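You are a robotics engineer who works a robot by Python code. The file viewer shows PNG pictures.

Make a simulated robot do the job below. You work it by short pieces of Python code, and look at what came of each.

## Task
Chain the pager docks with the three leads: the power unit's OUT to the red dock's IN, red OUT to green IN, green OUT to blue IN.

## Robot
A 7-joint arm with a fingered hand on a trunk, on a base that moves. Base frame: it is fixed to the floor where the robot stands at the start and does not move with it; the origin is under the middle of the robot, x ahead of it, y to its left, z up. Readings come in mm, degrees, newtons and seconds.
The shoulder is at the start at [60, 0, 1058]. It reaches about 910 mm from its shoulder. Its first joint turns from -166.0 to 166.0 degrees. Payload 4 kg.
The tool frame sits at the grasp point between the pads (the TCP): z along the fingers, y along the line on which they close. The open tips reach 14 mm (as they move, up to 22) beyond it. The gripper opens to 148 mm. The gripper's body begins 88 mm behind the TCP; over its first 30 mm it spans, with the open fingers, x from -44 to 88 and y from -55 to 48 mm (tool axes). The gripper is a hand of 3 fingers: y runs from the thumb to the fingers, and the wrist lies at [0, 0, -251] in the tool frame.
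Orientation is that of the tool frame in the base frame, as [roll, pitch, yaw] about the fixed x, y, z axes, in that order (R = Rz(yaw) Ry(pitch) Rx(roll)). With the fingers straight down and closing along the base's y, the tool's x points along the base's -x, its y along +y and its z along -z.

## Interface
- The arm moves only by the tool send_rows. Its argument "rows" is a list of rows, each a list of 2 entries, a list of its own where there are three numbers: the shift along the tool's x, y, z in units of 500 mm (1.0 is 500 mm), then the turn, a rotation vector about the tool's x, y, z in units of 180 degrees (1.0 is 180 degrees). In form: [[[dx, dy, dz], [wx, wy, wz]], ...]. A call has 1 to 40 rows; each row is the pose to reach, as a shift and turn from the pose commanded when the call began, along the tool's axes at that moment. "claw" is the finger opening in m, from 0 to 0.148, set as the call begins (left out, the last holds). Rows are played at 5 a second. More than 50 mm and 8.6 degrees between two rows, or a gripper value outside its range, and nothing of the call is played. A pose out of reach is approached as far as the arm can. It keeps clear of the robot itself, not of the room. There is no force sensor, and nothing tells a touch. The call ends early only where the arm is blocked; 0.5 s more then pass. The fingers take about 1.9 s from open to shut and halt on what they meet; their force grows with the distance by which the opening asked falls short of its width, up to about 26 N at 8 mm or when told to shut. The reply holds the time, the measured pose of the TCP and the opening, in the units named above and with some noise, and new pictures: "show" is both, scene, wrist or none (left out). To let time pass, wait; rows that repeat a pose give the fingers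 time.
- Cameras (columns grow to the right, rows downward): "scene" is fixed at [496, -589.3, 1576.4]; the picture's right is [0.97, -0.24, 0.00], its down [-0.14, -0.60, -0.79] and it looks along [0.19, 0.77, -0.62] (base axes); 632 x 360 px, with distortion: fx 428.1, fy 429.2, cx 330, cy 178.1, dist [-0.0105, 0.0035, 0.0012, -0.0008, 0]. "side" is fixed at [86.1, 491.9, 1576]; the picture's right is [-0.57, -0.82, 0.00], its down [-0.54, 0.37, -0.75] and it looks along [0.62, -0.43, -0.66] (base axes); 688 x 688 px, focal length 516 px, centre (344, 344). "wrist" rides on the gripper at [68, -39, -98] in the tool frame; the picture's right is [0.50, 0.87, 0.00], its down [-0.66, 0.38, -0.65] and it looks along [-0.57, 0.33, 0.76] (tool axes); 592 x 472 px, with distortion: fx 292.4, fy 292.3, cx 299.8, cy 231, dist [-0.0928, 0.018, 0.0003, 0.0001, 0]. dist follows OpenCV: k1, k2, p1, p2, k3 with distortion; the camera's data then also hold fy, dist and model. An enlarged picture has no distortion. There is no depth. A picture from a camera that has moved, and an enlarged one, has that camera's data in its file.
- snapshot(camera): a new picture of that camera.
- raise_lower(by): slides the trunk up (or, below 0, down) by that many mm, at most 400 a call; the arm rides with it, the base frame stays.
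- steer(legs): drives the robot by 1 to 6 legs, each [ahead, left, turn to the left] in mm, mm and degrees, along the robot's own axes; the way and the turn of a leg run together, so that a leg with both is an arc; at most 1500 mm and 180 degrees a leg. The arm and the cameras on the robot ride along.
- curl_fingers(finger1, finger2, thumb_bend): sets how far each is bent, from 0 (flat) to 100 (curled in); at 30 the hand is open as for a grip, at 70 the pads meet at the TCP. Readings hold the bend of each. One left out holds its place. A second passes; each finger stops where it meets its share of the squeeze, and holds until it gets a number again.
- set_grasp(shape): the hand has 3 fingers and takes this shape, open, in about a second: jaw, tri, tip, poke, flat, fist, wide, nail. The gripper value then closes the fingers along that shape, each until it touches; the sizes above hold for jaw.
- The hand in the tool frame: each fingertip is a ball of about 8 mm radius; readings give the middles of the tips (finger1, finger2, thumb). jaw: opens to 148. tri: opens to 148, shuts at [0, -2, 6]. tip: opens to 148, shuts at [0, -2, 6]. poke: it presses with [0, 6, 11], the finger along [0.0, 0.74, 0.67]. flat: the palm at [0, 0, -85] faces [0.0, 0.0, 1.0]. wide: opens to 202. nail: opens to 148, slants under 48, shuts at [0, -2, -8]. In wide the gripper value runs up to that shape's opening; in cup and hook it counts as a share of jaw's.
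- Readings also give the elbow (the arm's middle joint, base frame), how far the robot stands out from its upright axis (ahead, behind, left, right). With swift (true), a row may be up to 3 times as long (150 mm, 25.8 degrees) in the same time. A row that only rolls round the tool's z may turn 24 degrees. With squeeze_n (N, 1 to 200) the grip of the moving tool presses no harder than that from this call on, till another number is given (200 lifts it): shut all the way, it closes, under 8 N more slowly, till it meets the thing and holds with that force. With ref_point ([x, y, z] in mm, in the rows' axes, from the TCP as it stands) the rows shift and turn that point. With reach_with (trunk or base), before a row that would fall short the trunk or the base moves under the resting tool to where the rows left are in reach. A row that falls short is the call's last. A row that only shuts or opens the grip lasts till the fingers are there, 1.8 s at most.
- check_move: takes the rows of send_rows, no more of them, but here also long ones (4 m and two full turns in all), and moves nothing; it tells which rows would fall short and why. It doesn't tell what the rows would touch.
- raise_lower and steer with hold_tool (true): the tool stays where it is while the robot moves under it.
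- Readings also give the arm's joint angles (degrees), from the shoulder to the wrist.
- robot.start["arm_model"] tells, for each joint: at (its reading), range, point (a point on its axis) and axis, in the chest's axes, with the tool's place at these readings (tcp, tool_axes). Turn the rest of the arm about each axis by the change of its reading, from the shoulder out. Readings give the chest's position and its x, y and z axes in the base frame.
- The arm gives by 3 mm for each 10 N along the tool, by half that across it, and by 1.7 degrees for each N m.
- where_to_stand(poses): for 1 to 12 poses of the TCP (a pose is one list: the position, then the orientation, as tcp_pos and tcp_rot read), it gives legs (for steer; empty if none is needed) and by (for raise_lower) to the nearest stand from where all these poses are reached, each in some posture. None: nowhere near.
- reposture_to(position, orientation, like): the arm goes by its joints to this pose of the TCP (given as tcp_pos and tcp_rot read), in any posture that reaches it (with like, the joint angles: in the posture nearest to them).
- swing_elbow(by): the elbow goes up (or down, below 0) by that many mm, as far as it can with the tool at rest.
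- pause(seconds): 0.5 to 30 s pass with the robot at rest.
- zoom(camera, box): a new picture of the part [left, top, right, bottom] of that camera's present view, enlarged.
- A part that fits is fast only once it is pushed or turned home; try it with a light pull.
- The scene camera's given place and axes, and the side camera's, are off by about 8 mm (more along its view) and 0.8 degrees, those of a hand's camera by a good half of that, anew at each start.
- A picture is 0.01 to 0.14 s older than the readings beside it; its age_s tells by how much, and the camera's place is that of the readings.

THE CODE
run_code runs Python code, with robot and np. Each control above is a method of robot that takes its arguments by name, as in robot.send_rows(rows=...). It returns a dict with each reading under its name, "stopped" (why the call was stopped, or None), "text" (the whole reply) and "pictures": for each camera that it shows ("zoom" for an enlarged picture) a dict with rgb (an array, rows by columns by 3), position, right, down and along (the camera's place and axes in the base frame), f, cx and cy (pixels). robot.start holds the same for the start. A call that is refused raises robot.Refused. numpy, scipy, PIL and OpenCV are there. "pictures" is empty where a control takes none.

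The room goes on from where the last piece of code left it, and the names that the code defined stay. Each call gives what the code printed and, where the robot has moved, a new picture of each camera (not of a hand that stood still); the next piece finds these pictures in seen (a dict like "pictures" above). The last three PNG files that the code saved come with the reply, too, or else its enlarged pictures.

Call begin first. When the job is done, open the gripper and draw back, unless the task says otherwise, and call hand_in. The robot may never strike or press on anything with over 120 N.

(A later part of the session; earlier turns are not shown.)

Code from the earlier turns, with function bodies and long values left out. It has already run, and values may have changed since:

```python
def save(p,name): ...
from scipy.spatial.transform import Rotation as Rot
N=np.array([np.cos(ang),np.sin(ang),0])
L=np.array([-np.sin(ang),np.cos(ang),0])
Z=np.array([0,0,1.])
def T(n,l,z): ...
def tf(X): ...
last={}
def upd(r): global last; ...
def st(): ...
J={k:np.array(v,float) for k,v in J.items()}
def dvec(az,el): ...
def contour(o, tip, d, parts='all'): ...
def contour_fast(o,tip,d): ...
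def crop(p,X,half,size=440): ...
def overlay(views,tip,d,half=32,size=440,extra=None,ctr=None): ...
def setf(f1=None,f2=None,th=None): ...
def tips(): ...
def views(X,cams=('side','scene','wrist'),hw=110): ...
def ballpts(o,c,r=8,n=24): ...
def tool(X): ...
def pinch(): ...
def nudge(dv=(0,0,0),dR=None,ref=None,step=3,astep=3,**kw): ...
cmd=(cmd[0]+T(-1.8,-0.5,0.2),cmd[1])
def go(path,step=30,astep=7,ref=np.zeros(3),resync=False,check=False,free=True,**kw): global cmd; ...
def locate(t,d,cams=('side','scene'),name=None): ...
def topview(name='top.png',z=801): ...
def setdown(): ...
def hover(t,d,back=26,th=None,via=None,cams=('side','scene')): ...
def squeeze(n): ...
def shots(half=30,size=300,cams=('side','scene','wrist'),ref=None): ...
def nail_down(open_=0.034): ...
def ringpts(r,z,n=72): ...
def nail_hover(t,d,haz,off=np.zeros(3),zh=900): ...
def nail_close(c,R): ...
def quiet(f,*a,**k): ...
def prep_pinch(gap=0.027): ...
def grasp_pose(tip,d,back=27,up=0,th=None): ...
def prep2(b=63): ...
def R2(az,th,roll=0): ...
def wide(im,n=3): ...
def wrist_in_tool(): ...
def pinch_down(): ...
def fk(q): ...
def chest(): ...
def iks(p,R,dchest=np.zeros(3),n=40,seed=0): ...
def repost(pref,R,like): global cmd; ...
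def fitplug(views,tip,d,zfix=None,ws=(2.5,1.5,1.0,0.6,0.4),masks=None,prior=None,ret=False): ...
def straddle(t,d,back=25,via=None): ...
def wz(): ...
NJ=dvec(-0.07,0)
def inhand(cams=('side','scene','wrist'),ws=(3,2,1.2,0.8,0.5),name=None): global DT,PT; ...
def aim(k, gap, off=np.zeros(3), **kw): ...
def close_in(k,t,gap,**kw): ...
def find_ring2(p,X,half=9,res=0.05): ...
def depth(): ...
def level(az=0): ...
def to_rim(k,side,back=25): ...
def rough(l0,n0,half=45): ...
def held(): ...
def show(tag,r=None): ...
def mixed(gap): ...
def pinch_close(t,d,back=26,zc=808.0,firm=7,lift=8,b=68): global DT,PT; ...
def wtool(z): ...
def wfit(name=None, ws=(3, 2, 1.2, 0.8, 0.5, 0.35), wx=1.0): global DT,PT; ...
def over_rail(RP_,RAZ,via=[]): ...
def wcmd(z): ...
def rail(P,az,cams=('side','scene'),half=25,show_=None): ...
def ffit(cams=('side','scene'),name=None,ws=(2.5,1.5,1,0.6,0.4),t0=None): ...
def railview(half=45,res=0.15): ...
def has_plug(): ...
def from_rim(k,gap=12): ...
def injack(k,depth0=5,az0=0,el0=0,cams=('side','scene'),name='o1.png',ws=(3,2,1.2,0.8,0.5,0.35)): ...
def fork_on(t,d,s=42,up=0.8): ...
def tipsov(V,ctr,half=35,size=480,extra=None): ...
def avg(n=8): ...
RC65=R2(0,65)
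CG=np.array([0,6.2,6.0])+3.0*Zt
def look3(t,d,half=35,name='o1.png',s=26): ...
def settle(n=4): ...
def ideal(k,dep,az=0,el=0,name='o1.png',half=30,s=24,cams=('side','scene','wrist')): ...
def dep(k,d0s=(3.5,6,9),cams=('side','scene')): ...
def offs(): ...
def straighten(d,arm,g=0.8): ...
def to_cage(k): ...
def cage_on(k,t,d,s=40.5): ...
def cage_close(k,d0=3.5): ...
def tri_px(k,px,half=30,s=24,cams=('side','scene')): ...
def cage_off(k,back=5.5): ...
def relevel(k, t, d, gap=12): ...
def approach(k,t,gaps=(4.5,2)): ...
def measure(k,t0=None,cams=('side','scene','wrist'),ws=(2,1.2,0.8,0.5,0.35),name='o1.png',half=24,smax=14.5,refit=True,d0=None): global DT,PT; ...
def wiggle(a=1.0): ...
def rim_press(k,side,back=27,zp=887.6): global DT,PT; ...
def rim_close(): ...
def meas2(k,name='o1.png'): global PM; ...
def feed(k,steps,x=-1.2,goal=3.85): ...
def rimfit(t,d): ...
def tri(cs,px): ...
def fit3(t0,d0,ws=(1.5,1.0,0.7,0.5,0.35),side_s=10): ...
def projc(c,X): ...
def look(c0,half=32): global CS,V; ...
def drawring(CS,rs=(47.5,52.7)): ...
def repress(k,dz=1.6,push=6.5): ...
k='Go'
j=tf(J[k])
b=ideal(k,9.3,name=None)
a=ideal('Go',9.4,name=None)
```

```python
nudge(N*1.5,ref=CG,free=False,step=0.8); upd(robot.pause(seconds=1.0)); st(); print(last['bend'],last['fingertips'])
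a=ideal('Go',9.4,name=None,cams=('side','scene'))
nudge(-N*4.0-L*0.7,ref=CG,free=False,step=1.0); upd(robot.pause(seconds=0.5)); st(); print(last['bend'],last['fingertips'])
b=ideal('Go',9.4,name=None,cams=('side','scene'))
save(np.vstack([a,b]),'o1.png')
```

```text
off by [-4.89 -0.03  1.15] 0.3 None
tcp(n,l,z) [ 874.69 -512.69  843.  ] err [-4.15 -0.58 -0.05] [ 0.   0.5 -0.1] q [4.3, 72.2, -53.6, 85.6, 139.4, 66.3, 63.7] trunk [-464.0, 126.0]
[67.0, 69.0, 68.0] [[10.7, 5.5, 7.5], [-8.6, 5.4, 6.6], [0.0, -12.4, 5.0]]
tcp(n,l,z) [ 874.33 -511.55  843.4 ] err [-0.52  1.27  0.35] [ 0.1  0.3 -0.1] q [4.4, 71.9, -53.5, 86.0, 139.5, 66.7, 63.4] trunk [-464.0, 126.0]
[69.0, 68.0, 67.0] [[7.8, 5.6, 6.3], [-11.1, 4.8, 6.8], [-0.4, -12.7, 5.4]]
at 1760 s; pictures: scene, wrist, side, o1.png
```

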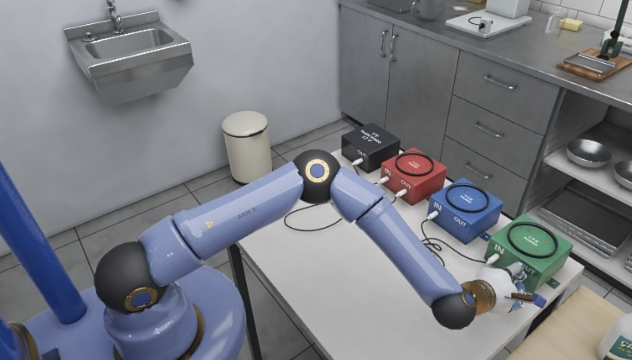

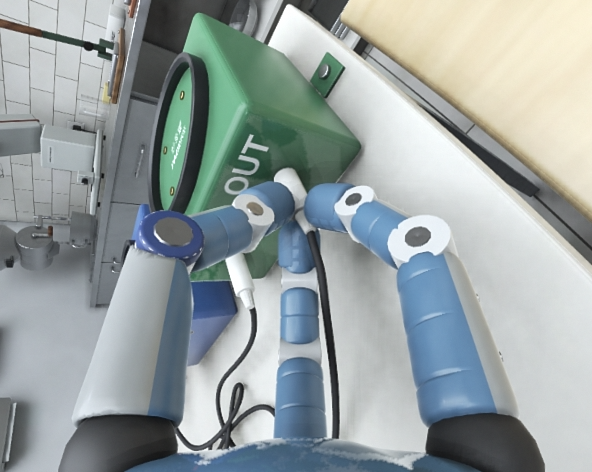

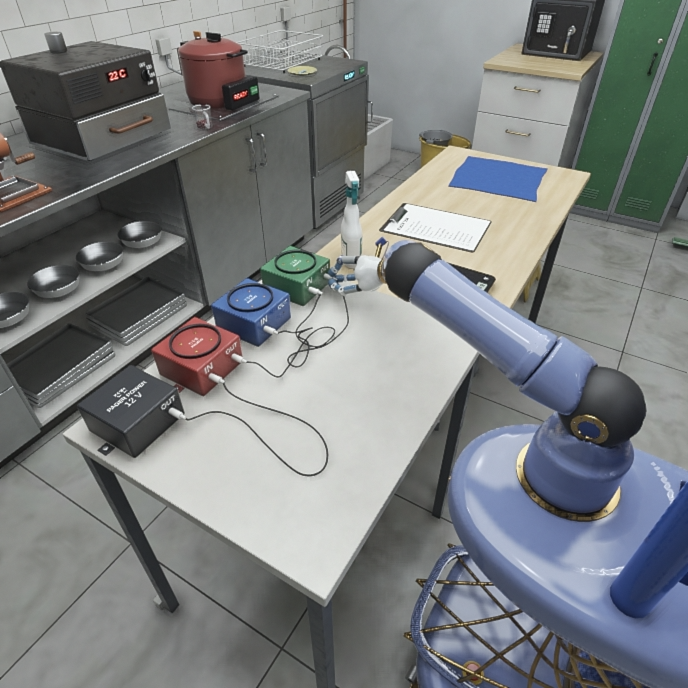

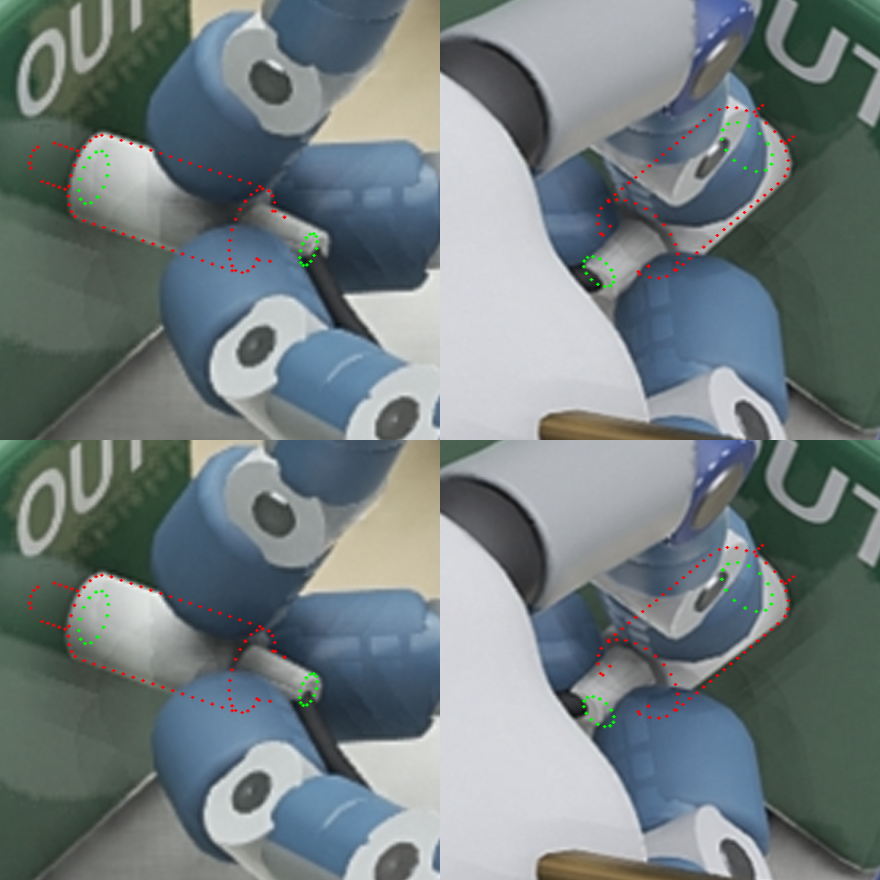

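```python
nudge(-L*1.2,ref=CG,free=False,step=0.6); upd(robot.pause(seconds=0.5)); st()
a=ideal('Go',9.4,name=None,cams=('side','scene'))
setf(68.4,68.4,67.6); setf(67,67,66); quiet(setf,61,61,60); settle()
b=ideal('Go',9.4,name=None,cams=('side','scene'))
save(np.vstack([a,b]),'o2.png')
```

```text
tcp(n,l,z) [ 874.06 -512.63  843.8 ] err [-0.78  1.38  0.75] [ 0.2  0.3 -0.1] q [4.5, 72.0, -53.5, 85.7, 139.4, 66.7, 63.4] trunk [-464.0, 126.0]
bend [67.0, 68.0, 67.0] tips [[10.8, 6.0, 6.3], [-10.8, 6.0, 5.6], [-0.8, -13.4, 5.8]]
bend [67.0, 67.0, 66.0] tips [[12.6, 7.2, 5.8], [-12.6, 7.0, 6.7], [0.2, -16.1, 5.7]]
bend [61.0, 61.0, 60.0] [[21.5, 12.7, 6.2], [-20.6, 11.7, 6.3], [-0.4, -25.5, 5.1]]
at 1764 s; pictures: scene, wrist, side, o2.png
```

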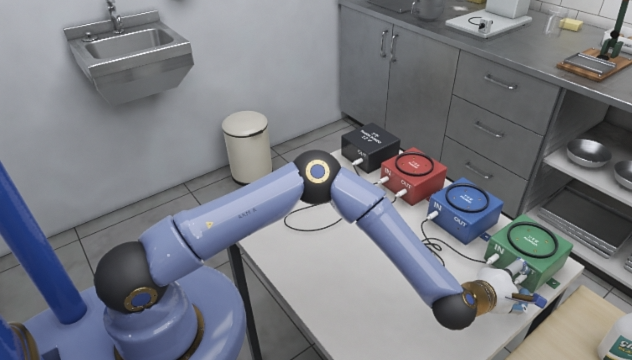

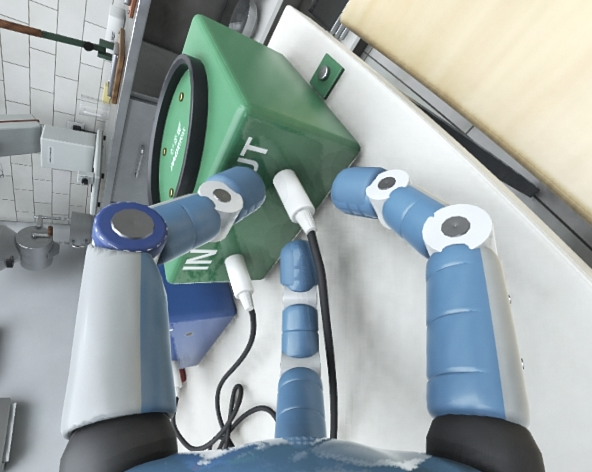

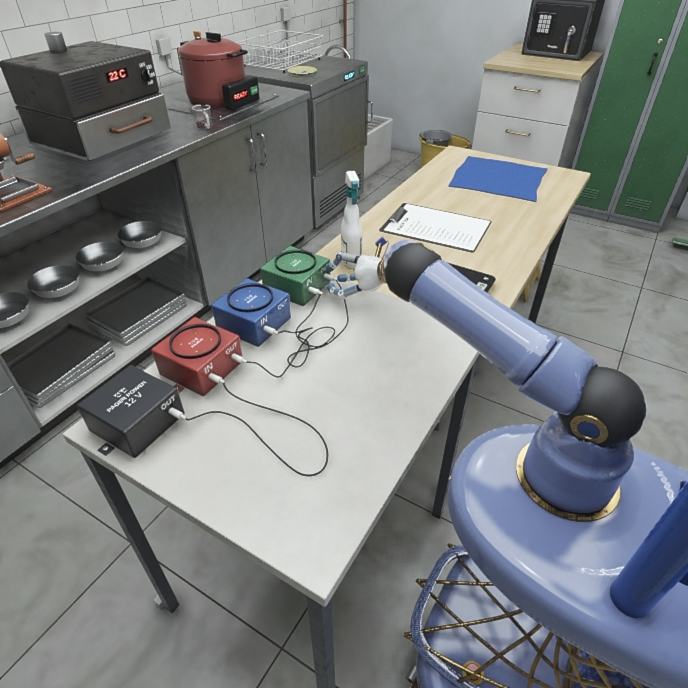

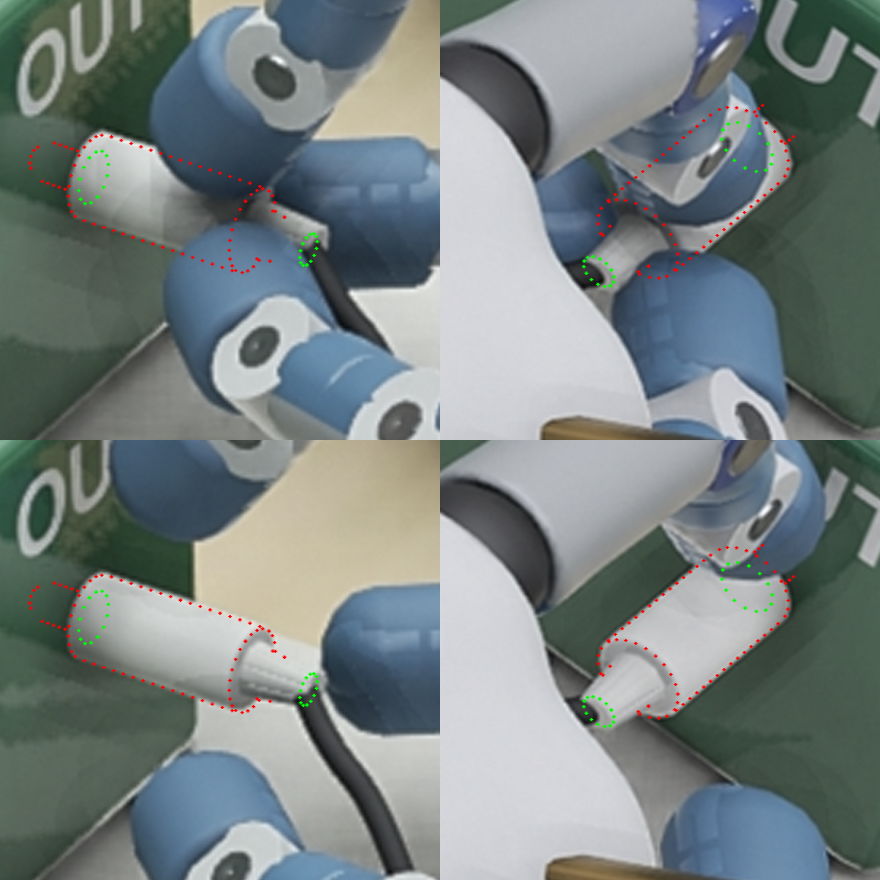

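```python
p=cmd[0]+cmd[1]@CG
go([(p+Z*15-N*3,RC65),(p+Z*45-N*40,RC65),(p+Z*80-N*80,RC65)],ref=CG,step=10); st()
_=injack('Go',9.3,0,0)
```

```text
tcp(n,l,z) [ 795.01 -512.68  922.2 ] err [ 0.12  1.   -0.64] [ 0.07  0.21 -0.07] q [1.3, 59.5, -60.7, 102.9, 130.7, 75.9, 61.5] trunk [-464.0, 126.0]
Go depth 9.09 az,el [ 0.  -0.5] axis at the face [-0.   -0.06  0.07]
at 1767 s; pictures: scene, wrist, side, o1.png
```

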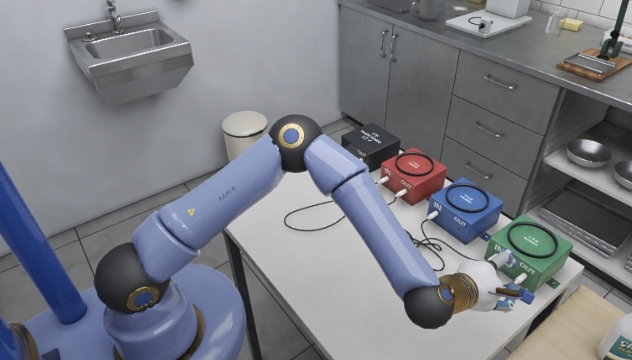

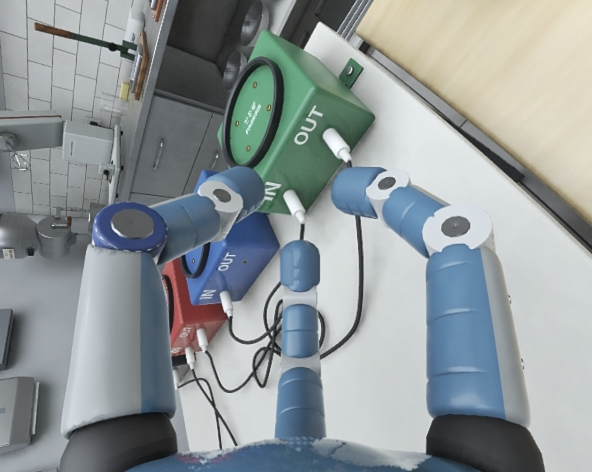

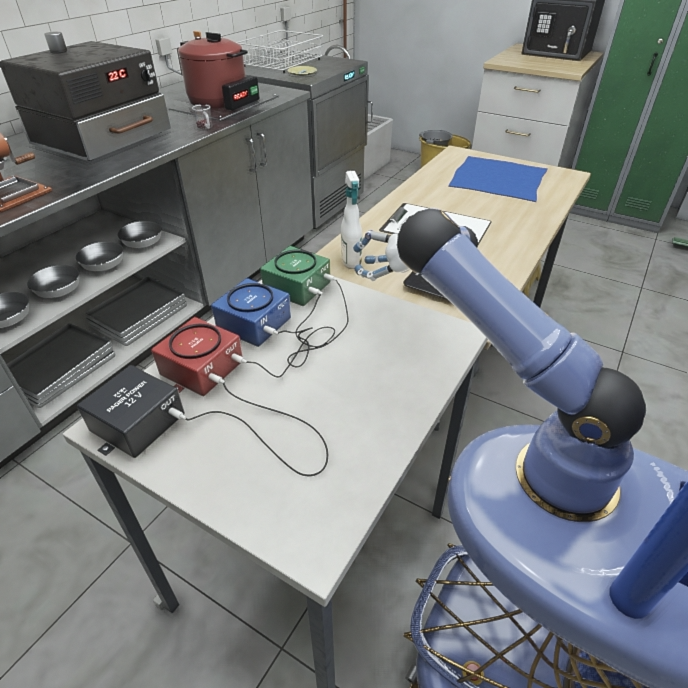

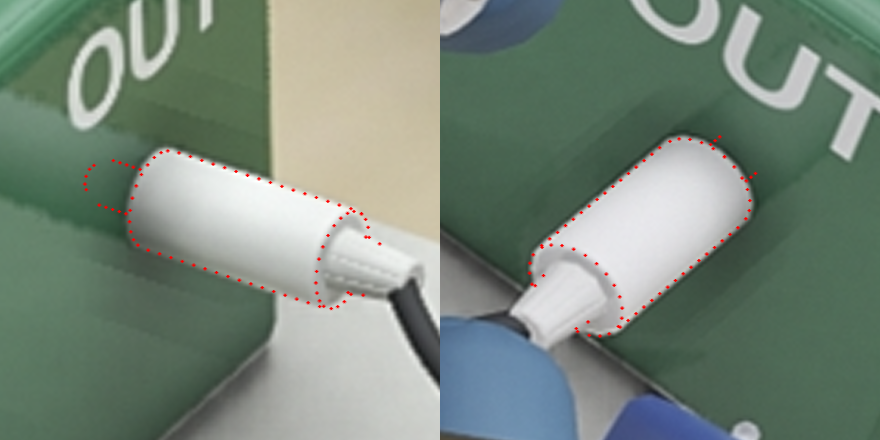

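```python
nudge(Z*70-N*20,ref=CG,step=12); st()
upd(robot.set_grasp(shape='jaw')); st(); print(last.get('opening'), last['bend'])
r=go([(T(690,-480,1050),RC65)],ref=CG,step=15,check=True); print(r['text'] if isinstance(r,dict) else r)
```

```text
tcp(n,l,z) [ 774.59 -514.54  993.7 ] err [-0.22 -0.64  0.65] [ 0.05  0.15 -0.12] q [-1.7, 51.8, -67.6, 105.1, 122.5, 76.7, 66.5] trunk [-464.0, 126.0]
tcp(n,l,z) [ 774.98 -514.38  993.4 ] err [ 0.17 -0.49  0.35] [ 0.05  0.15 -0.02] q [-1.6, 51.8, -67.6, 105.0, 122.6, 76.8, 66.5] trunk [-464.0, 126.0]
None [43.0, 43.0, 43.0]
every row is in reach
fingertips at the last pose, as now bent (base frame): [[839.0, -217.0, 1020.0], [791.0, -109.0, 1022.0], [854.0, -146.0, 1114.0]]
at 1771 s; pictures: scene, wrist, side
```

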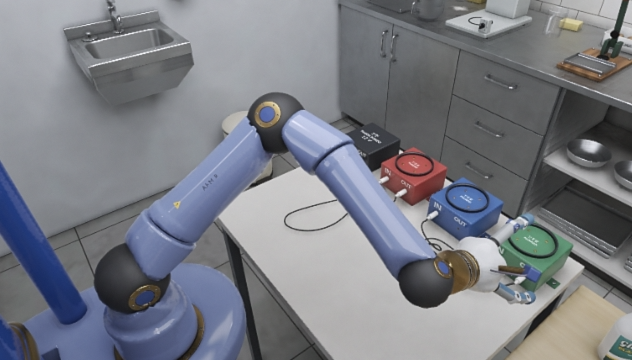

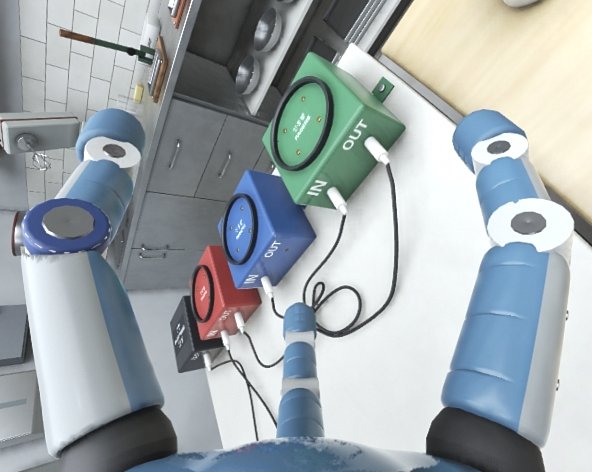

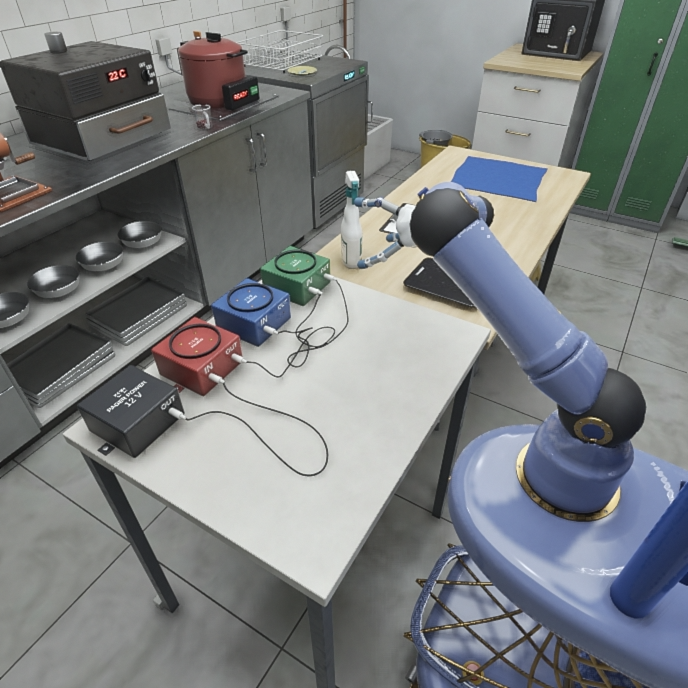

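```python
go([(T(640,-500,1040),RC65)],ref=CG,step=15); st()
upd(robot.pause(seconds=8))
ims=[]
for kk in ('Po','Ri','Ro','Gi','Go','Bi'):
    try:
        t,d,im=injack(kk,9.3,0,0.5,name=None); ims.append(im)
    except Exception as e: print(kk,e)
save(np.vstack(ims[:3]),'o1.png'); save(np.vstack(ims[3:]),'o2.png')
```

```text
tcp(n,l,z) [ 635.95 -502.62 1043.9 ] err [-0.93 -1.96 -0.94] [ 0.14 -0.14 -0.  ] q [-4.6, 39.1, -82.3, 123.0, 108.0, 88.4, 58.1] trunk [-464.0, 126.0]
Po depth 9.25 az,el [ 0.7 -0.3] axis at the face [0.   0.06 0.06]
Ri depth 9.26 az,el [ 0.3 -0.2] axis at the face [0.   0.01 0.03]
Ro depth 9.58 az,el [-0.7  0.9] axis at the face [-0.   -0.01  0.06]
Gi depth 9.29 az,el [-0.2 -0.2] axis at the face [-0.   -0.04  0.02]
Go depth 9.08 az,el [ 0.  -0.6] axis at the face [-0.   -0.07  0.06]
Bi depth 9.24 az,el [ 0.2 -0.2] axis at the face [-0.   -0.03  0.  ]
at 1781 s; pictures: scene, wrist, side, o1.png, o2.png
```

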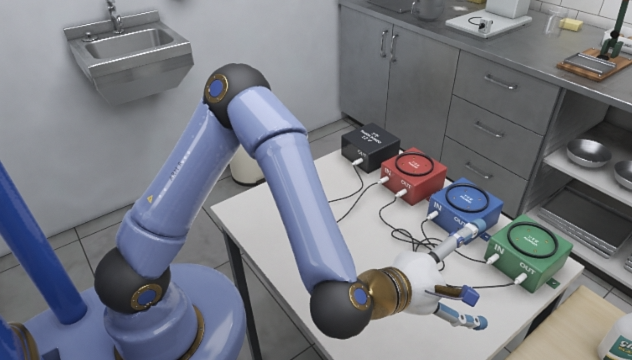

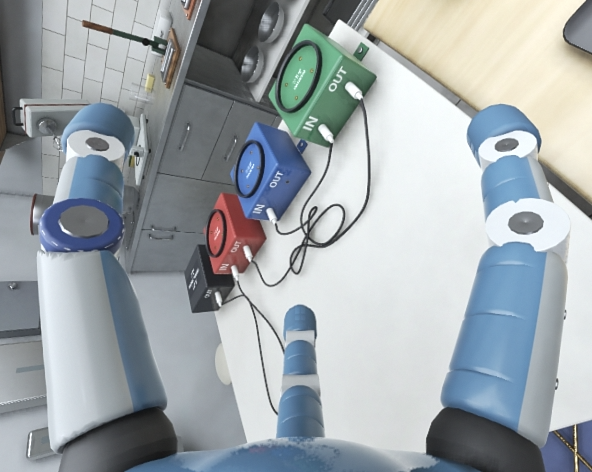

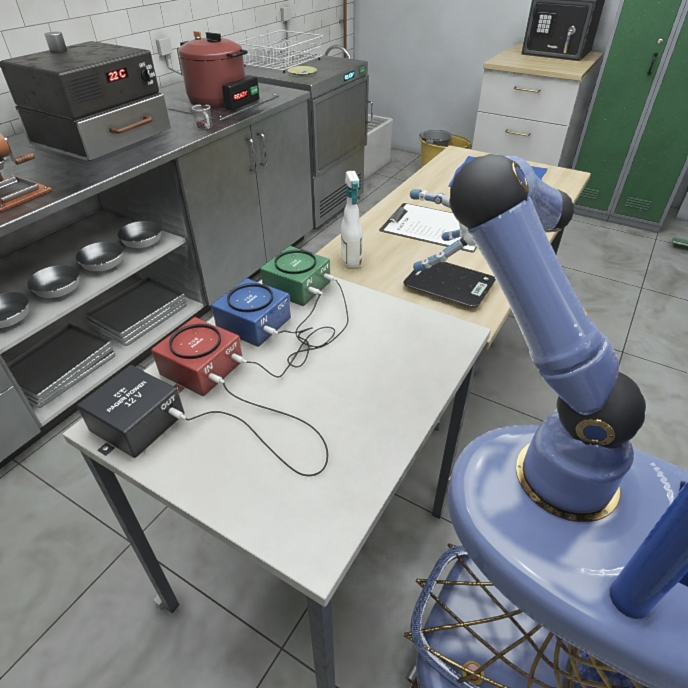

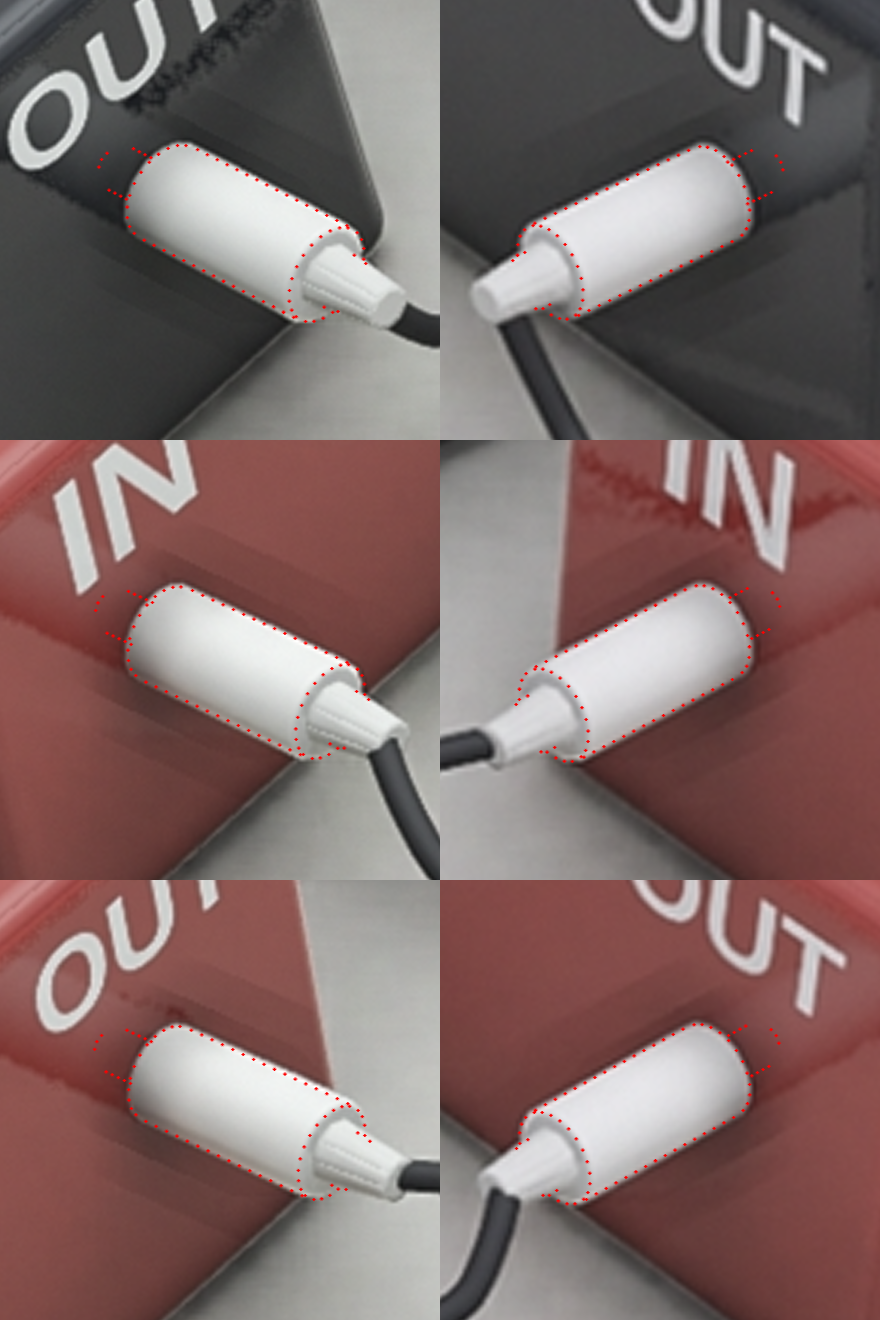

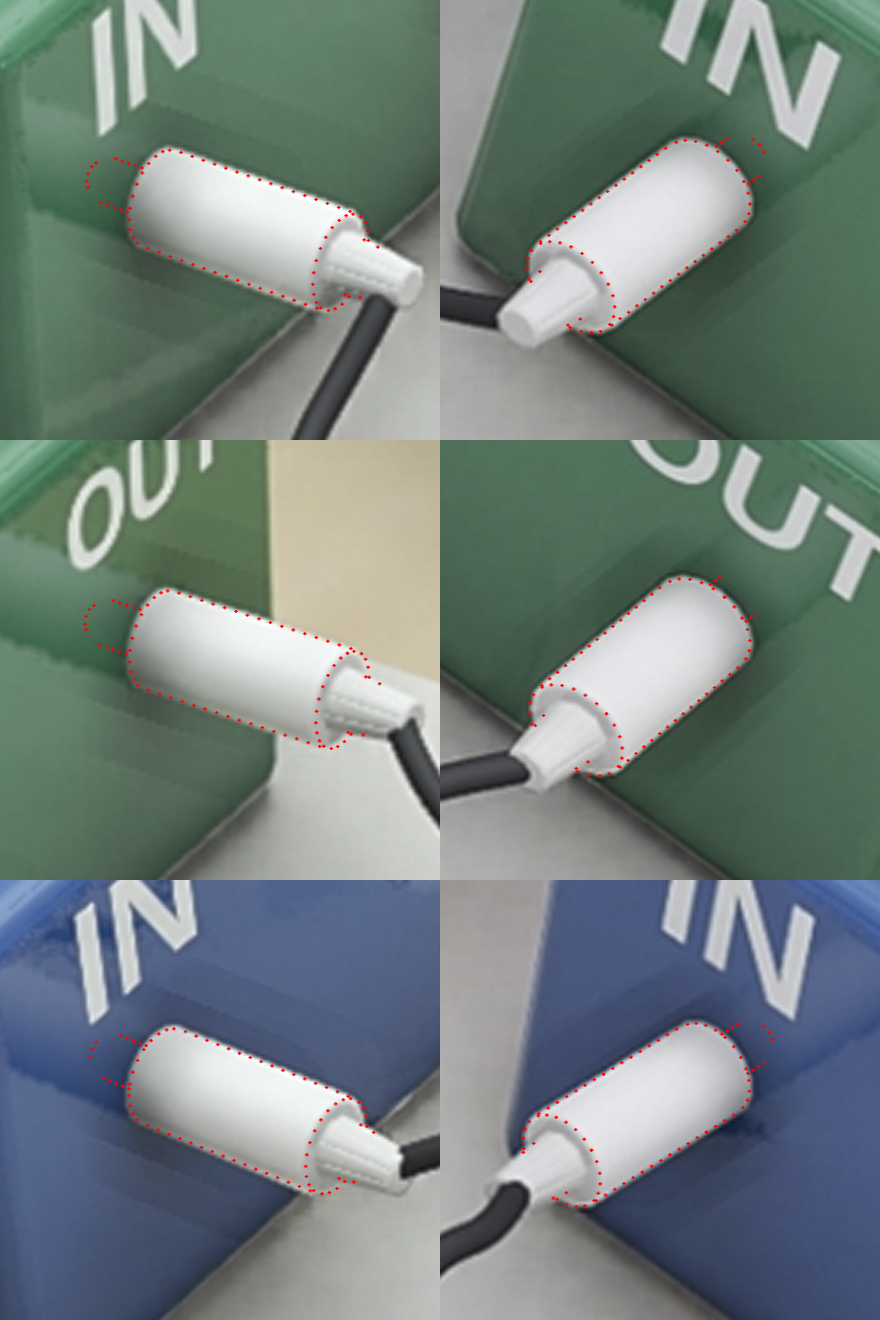

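```python
upd(robot.pause(seconds=30))
for kk in ('Po','Ri','Ro','Gi','Go','Bi'):
    injack(kk,9.3,0,0.5,name=None)
z=robot.zoom(camera='side',box=[215,255,365,405])['pictures']['zoom']['rgb']; save(z,'o1.png')
z=robot.zoom(camera='wrist',box=[225,170,375,300])['pictures']['zoom']['rgb']; save(z,'o2.png')
a=robot.start['pictures']['side']['rgb']; b=robot.snapshot(camera='side')['pictures']['side']['rgb']
save(np.hstack([a,b]),'o3.png')
```

```text
Po depth 9.25 az,el [ 0.7 -0.3] axis at the face [0.   0.05 0.07]
Ri depth 9.26 az,el [ 0.3 -0.2] axis at the face [0.   0.01 0.03]
Ro depth 9.56 az,el [-0.7  0.9] axis at the face [-0.   -0.01  0.06]
Gi depth 9.30 az,el [-0.2 -0.2] axis at the face [-0.   -0.04  0.02]
Go depth 8.99 az,el [ 0.  -0.6] axis at the face [-0.   -0.07  0.06]
Bi depth 9.24 az,el [ 0.3 -0.2] axis at the face [-0.   -0.04  0.01]
at 1811 s; pictures: scene, wrist, side, o1.png, o2.png, o3.png
```

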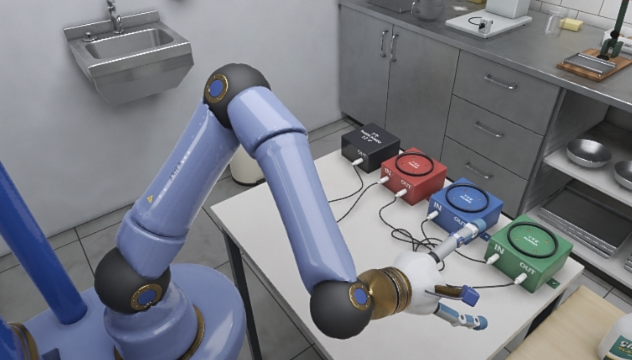

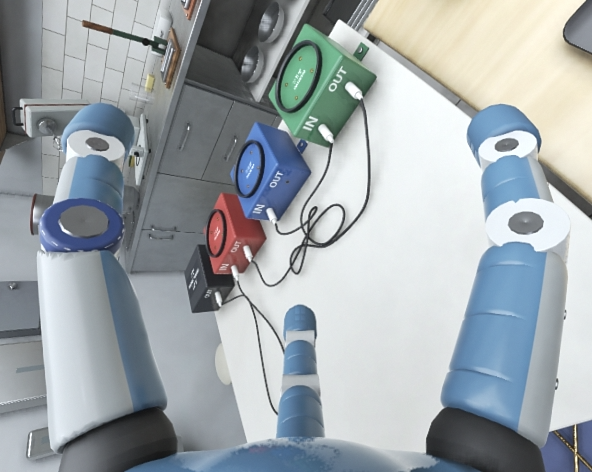

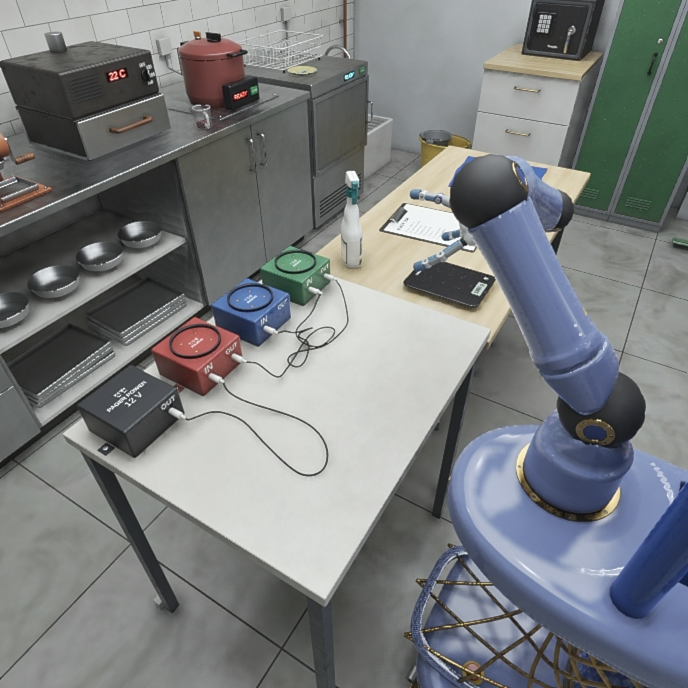

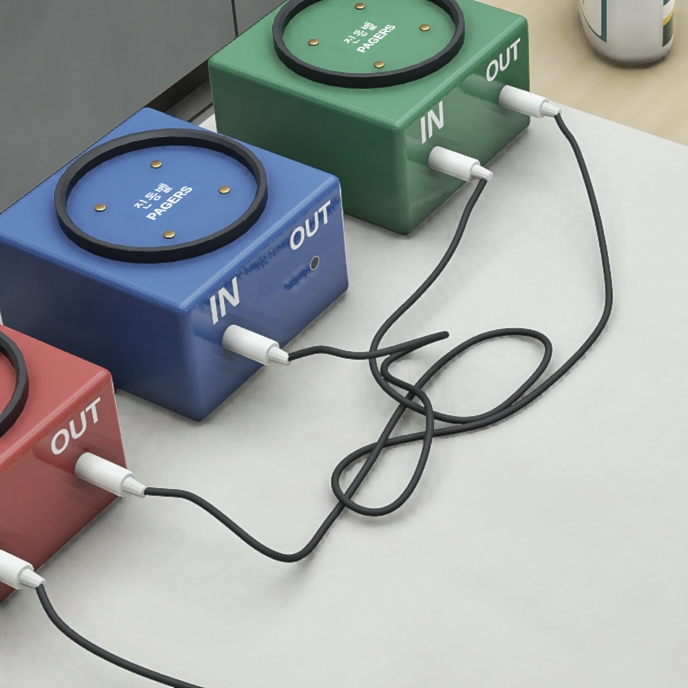

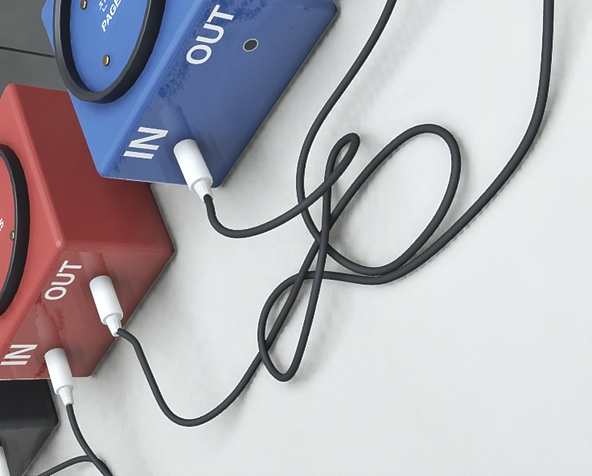

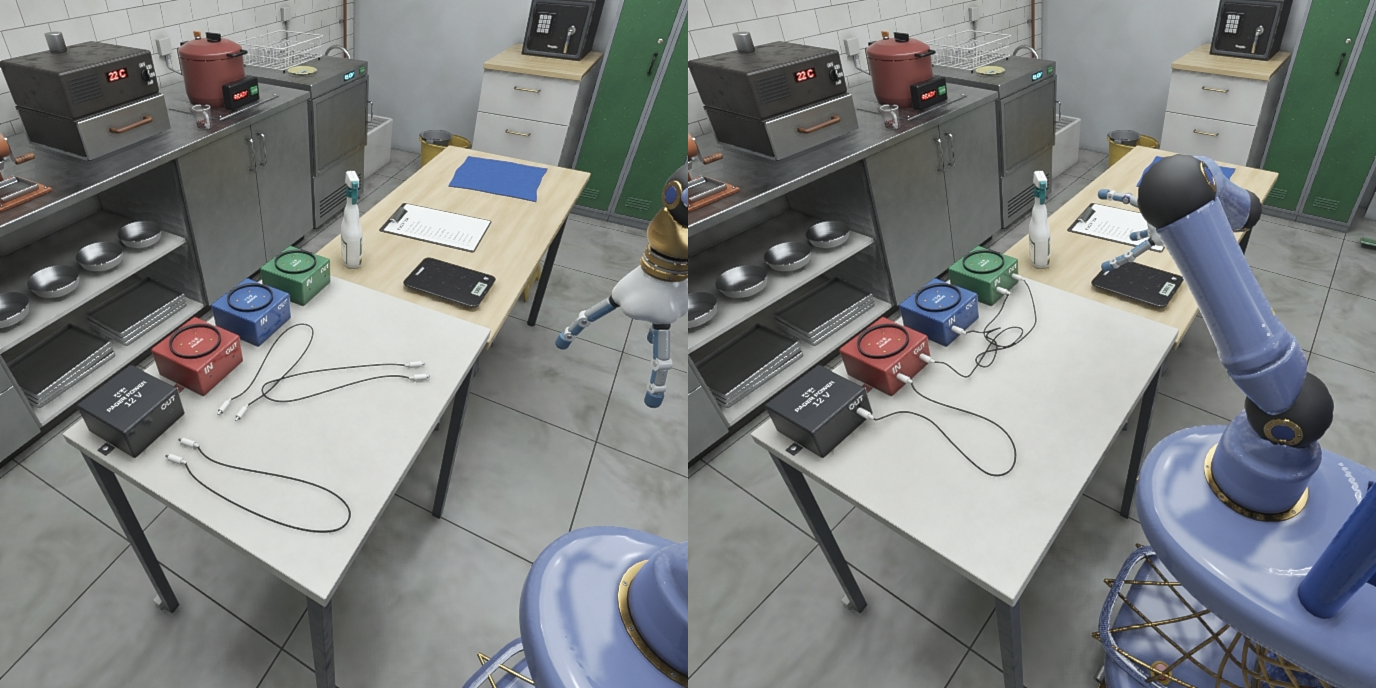

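```python
for i in range(3):
    for _ in range(3): injack('Go',9.2,0,0,name=None)
    print('--'); upd(robot.pause(seconds=15))
for _ in range(3): injack('Go',9.2,0,0,name=None)
```

```text
Go depth 9.02 az,el [ 0.  -0.6] axis at the face [-0.   -0.07  0.07]
Go depth 9.07 az,el [ 0.  -0.6] axis at the face [-0.   -0.07  0.06]
Go depth 9.00 az,el [ 0.  -0.6] axis at the face [-0.   -0.07  0.07]
--
Go depth 9.02 az,el [ 0.  -0.6] axis at the face [-0.   -0.07  0.07]
Go depth 9.05 az,el [ 0.  -0.6] axis at the face [-0.   -0.07  0.07]
Go depth 9.03 az,el [ 0.  -0.6] axis at the face [-0.   -0.07  0.06]
--
Go depth 9.04 az,el [ 0.  -0.6] axis at the face [-0.   -0.07  0.07]
Go depth 9.03 az,el [ 0.  -0.6] axis at the face [-0.   -0.08  0.07]
Go depth 9.05 az,el [ 0.  -0.6] axis at the face [-0.   -0.07  0.06]
--
Go depth 9.00 az,el [ 0.  -0.6] axis at the face [-0.   -0.07  0.07]
Go depth 9.03 az,el [-0.  -0.6] axis at the face [-0.   -0.08  0.07]
Go depth 9.03 az,el [ 0.  -0.6] axis at the face [-0.   -0.07  0.07]
at 1856 s; pictures: scene, wrist, side, 4867_zoom.png, 4869_zoom.png, 4871_zoom.png
```

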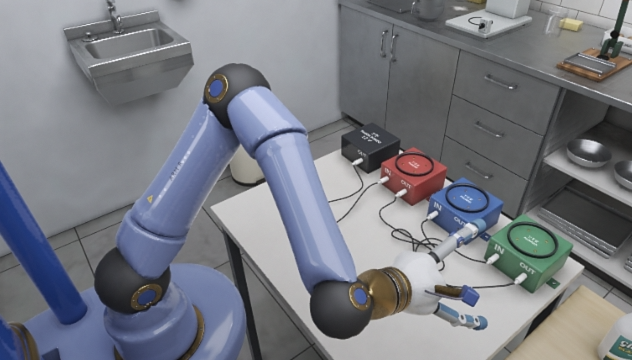

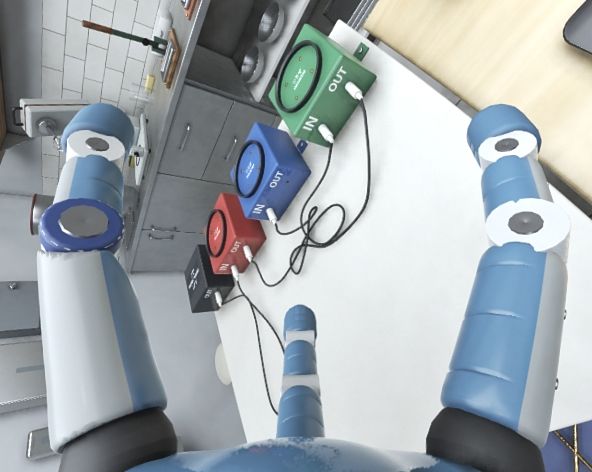

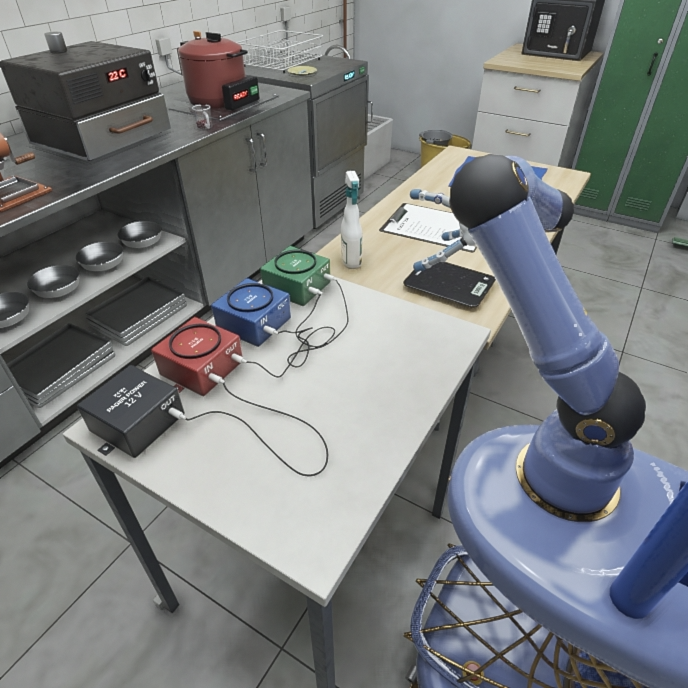

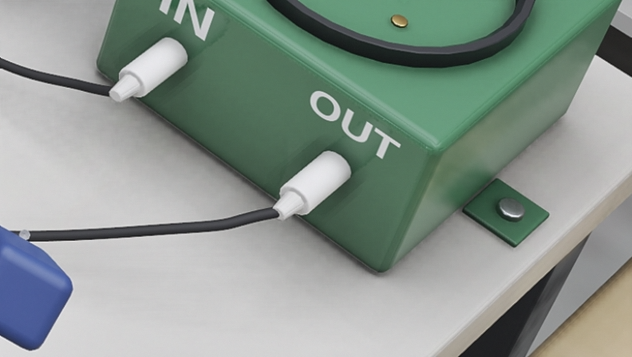

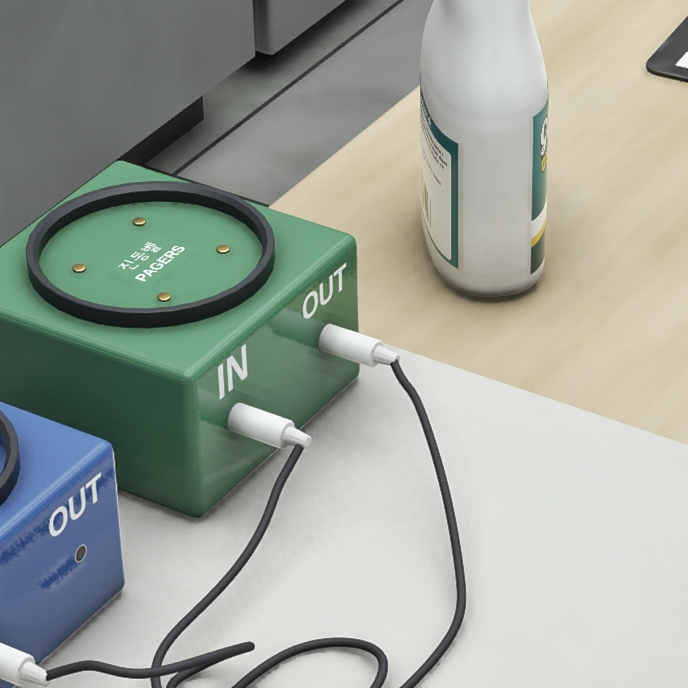

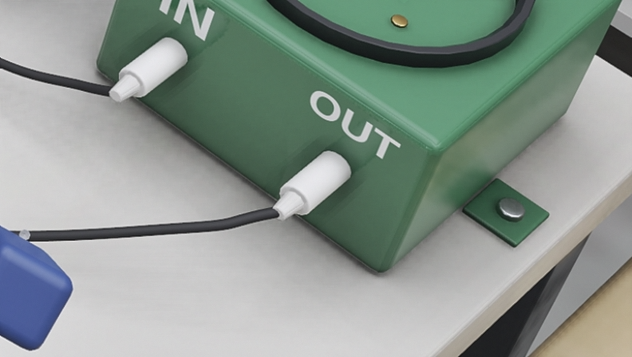

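```python
Rc=cmd[1]
cr=np.array([0.5,0.87,0]); cd=np.array([-0.66,0.38,-0.65]); ca=np.array([-0.57,0.33,0.76]); cp=np.array([68,-39,-98.])
def ray(u,v): 
    r=ca+cr*(u-300)/292+cd*(v-231)/292; return r/np.linalg.norm(r)
print('tool z',tf(Rc[:,2]),'cam',tf(Rc@cp))
for uv in ((300,120),(380,200),(400,300),(220,300),(400,380),(200,380)):
    print(uv,tf(Rc@ray(*uv)))
print({k:tf(J[k]) for k in J})
```

```text
tool z [ 0.91  0.   -0.42] cam [-72.42 -68.08  76.62]
(300, 120) [ 0.78  0.3  -0.55]
(380, 200) [ 0.5   0.35 -0.79]
(400, 300) [ 0.23  0.51 -0.83]
(220, 300) [ 0.44  0.81 -0.39]
(400, 380) [ 0.04  0.62 -0.78]
(200, 380) [ 0.25  0.91 -0.33]
{'Po': array([906.42,  26.66, 836.84]), 'Ri': array([906.16, -83.27, 836.87]), 'Ro': array([ 906.08, -153.27,  836.77]), 'Bi': array([ 905.93, -263.19,  836.69]), 'Bo': array([ 905.95, -333.18,  836.59]), 'Gi': array([ 905.76, -443.12,  836.47]), 'Go': array([ 905.76, -513.15,  836.29])}
at 1856 s; pictures: none, as the robot has not moved
```

```python
r0=Rc@ray(335,160)
def rot_to(a,b):
    v=np.cross(a,b); return Rot.from_rotvec(v/np.linalg.norm(v)*np.arctan2(np.linalg.norm(v),a@b)).as_matrix()
tgt=-Z*0.985+L*0.17; tgt/=np.linalg.norm(tgt)
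RV=rot_to(r0,tgt)@Rc
camp=T(905.6,-515,1105)
pv=camp-RV@cp
print('tcp',tf(pv),'tool z',tf(RV[:,2]))
for q in last['fingertips']: print(tf(pv+RV@np.array(q)))
print('wrist',tf(pv+RV@np.array([0,0,-251])))
path=[(T(720,-460,1060),RV),(pv+Z*30,RV),(pv,RV)]
print(go(path,step=15,astep=4,check=True))
```

```text
tcp [ 897.39 -467.12  989.29] tool z [ 0.41 -0.08 -0.91]
[ 876.83 -548.01  980.84]
[ 849.52 -408.78  956.24]
[ 973.38 -447.19 1015.39]
wrist [ 795.35 -446.41 1217.67]
every row is in reach
fingertips at the last pose, as now bent (base frame): [[1023.0, -143.0, 981.0], [942.0, -28.0, 957.0], [1071.0, -11.0, 1016.0]]
at 1856 s; pictures: scene, wrist, side
```

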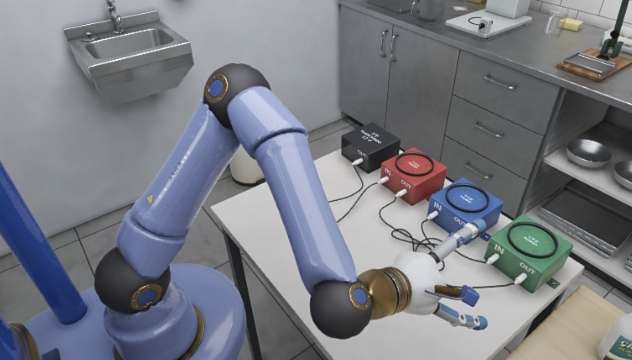

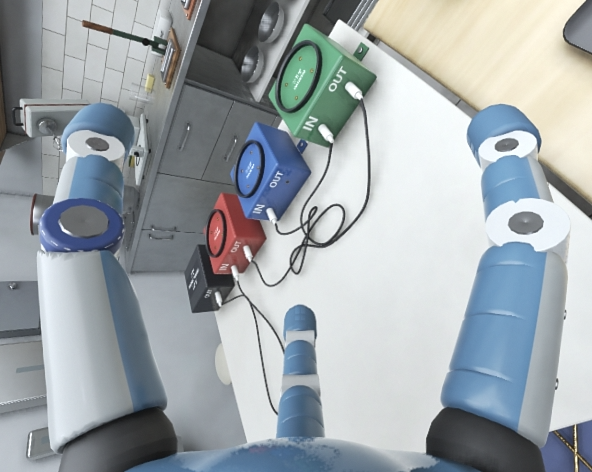

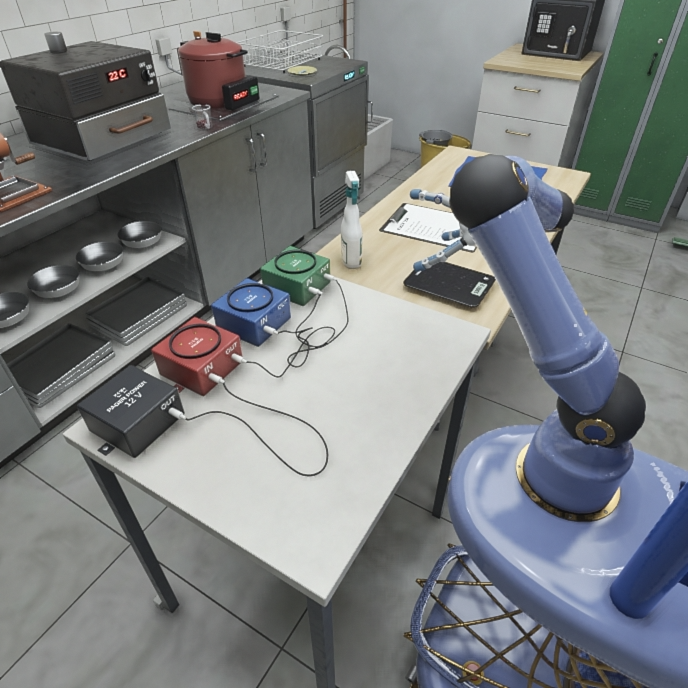

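```python
go(path,step=15,astep=4); st(); upd(robot.pause(seconds=1))
def gapview(k,hw=30,out=560):
    s=robot.snapshot(camera='wrist')['pictures']['wrist']
    v=J[k]-NJ*8-np.array(s['position']); x=v@np.array(s['right'])/(v@np.array(s['along'])); y=v@np.array(s['down'])/(v@np.array(s['along']))
    r2=x*x+y*y; f=1-0.0928*r2+0.018*r2*r2
    u,w=s['cx']+s['f']*x*f,s['cy']+s['f']*y*f
    z=robot.zoom(camera='wrist',box=[int(u-49),int(w-39),int(u+49),int(w+39)])['pictures']['zoom']
    # rectify on the plane through the plug's axis
    import cv2
    g=np.linspace(-hw,hw,out); A,B=np.meshgrid(g,g)
    P=J[k]-NJ*8+(-A[...,None])*L+(-B[...,None])*NJ-np.array(z['position'])
    d=P@np.array(z['along']); U=z['cx']+z['f']*(P@np.array(z['right']))/d; W=z['cy']+z['f']*(P@np.array(z['down']))/d
    print(k,'cam',tf(np.array(z['position'])))
    return cv2.remap(np.ascontiguousarray(z['rgb']),U.astype('f4'),W.astype('f4'),cv2.INTER_CUBIC)
save(np.hstack([gapview('Gi',20),gapview('Go',20)]),'o1.png')
```

```text
tcp(n,l,z) [ 897.9  -465.23  988.5 ] err [ 0.38  1.42 -0.59] [0.11 0.   0.07] q [4.6, 69.0, -80.6, 38.1, 82.7, 79.9, 123.1] trunk [-464.0, 126.0]
Gi cam [ 905.17 -512.58 1104.6 ]
Go cam [ 905.17 -512.58 1104.6 ]
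at 1863 s; pictures: scene, wrist, side, o1.png
```

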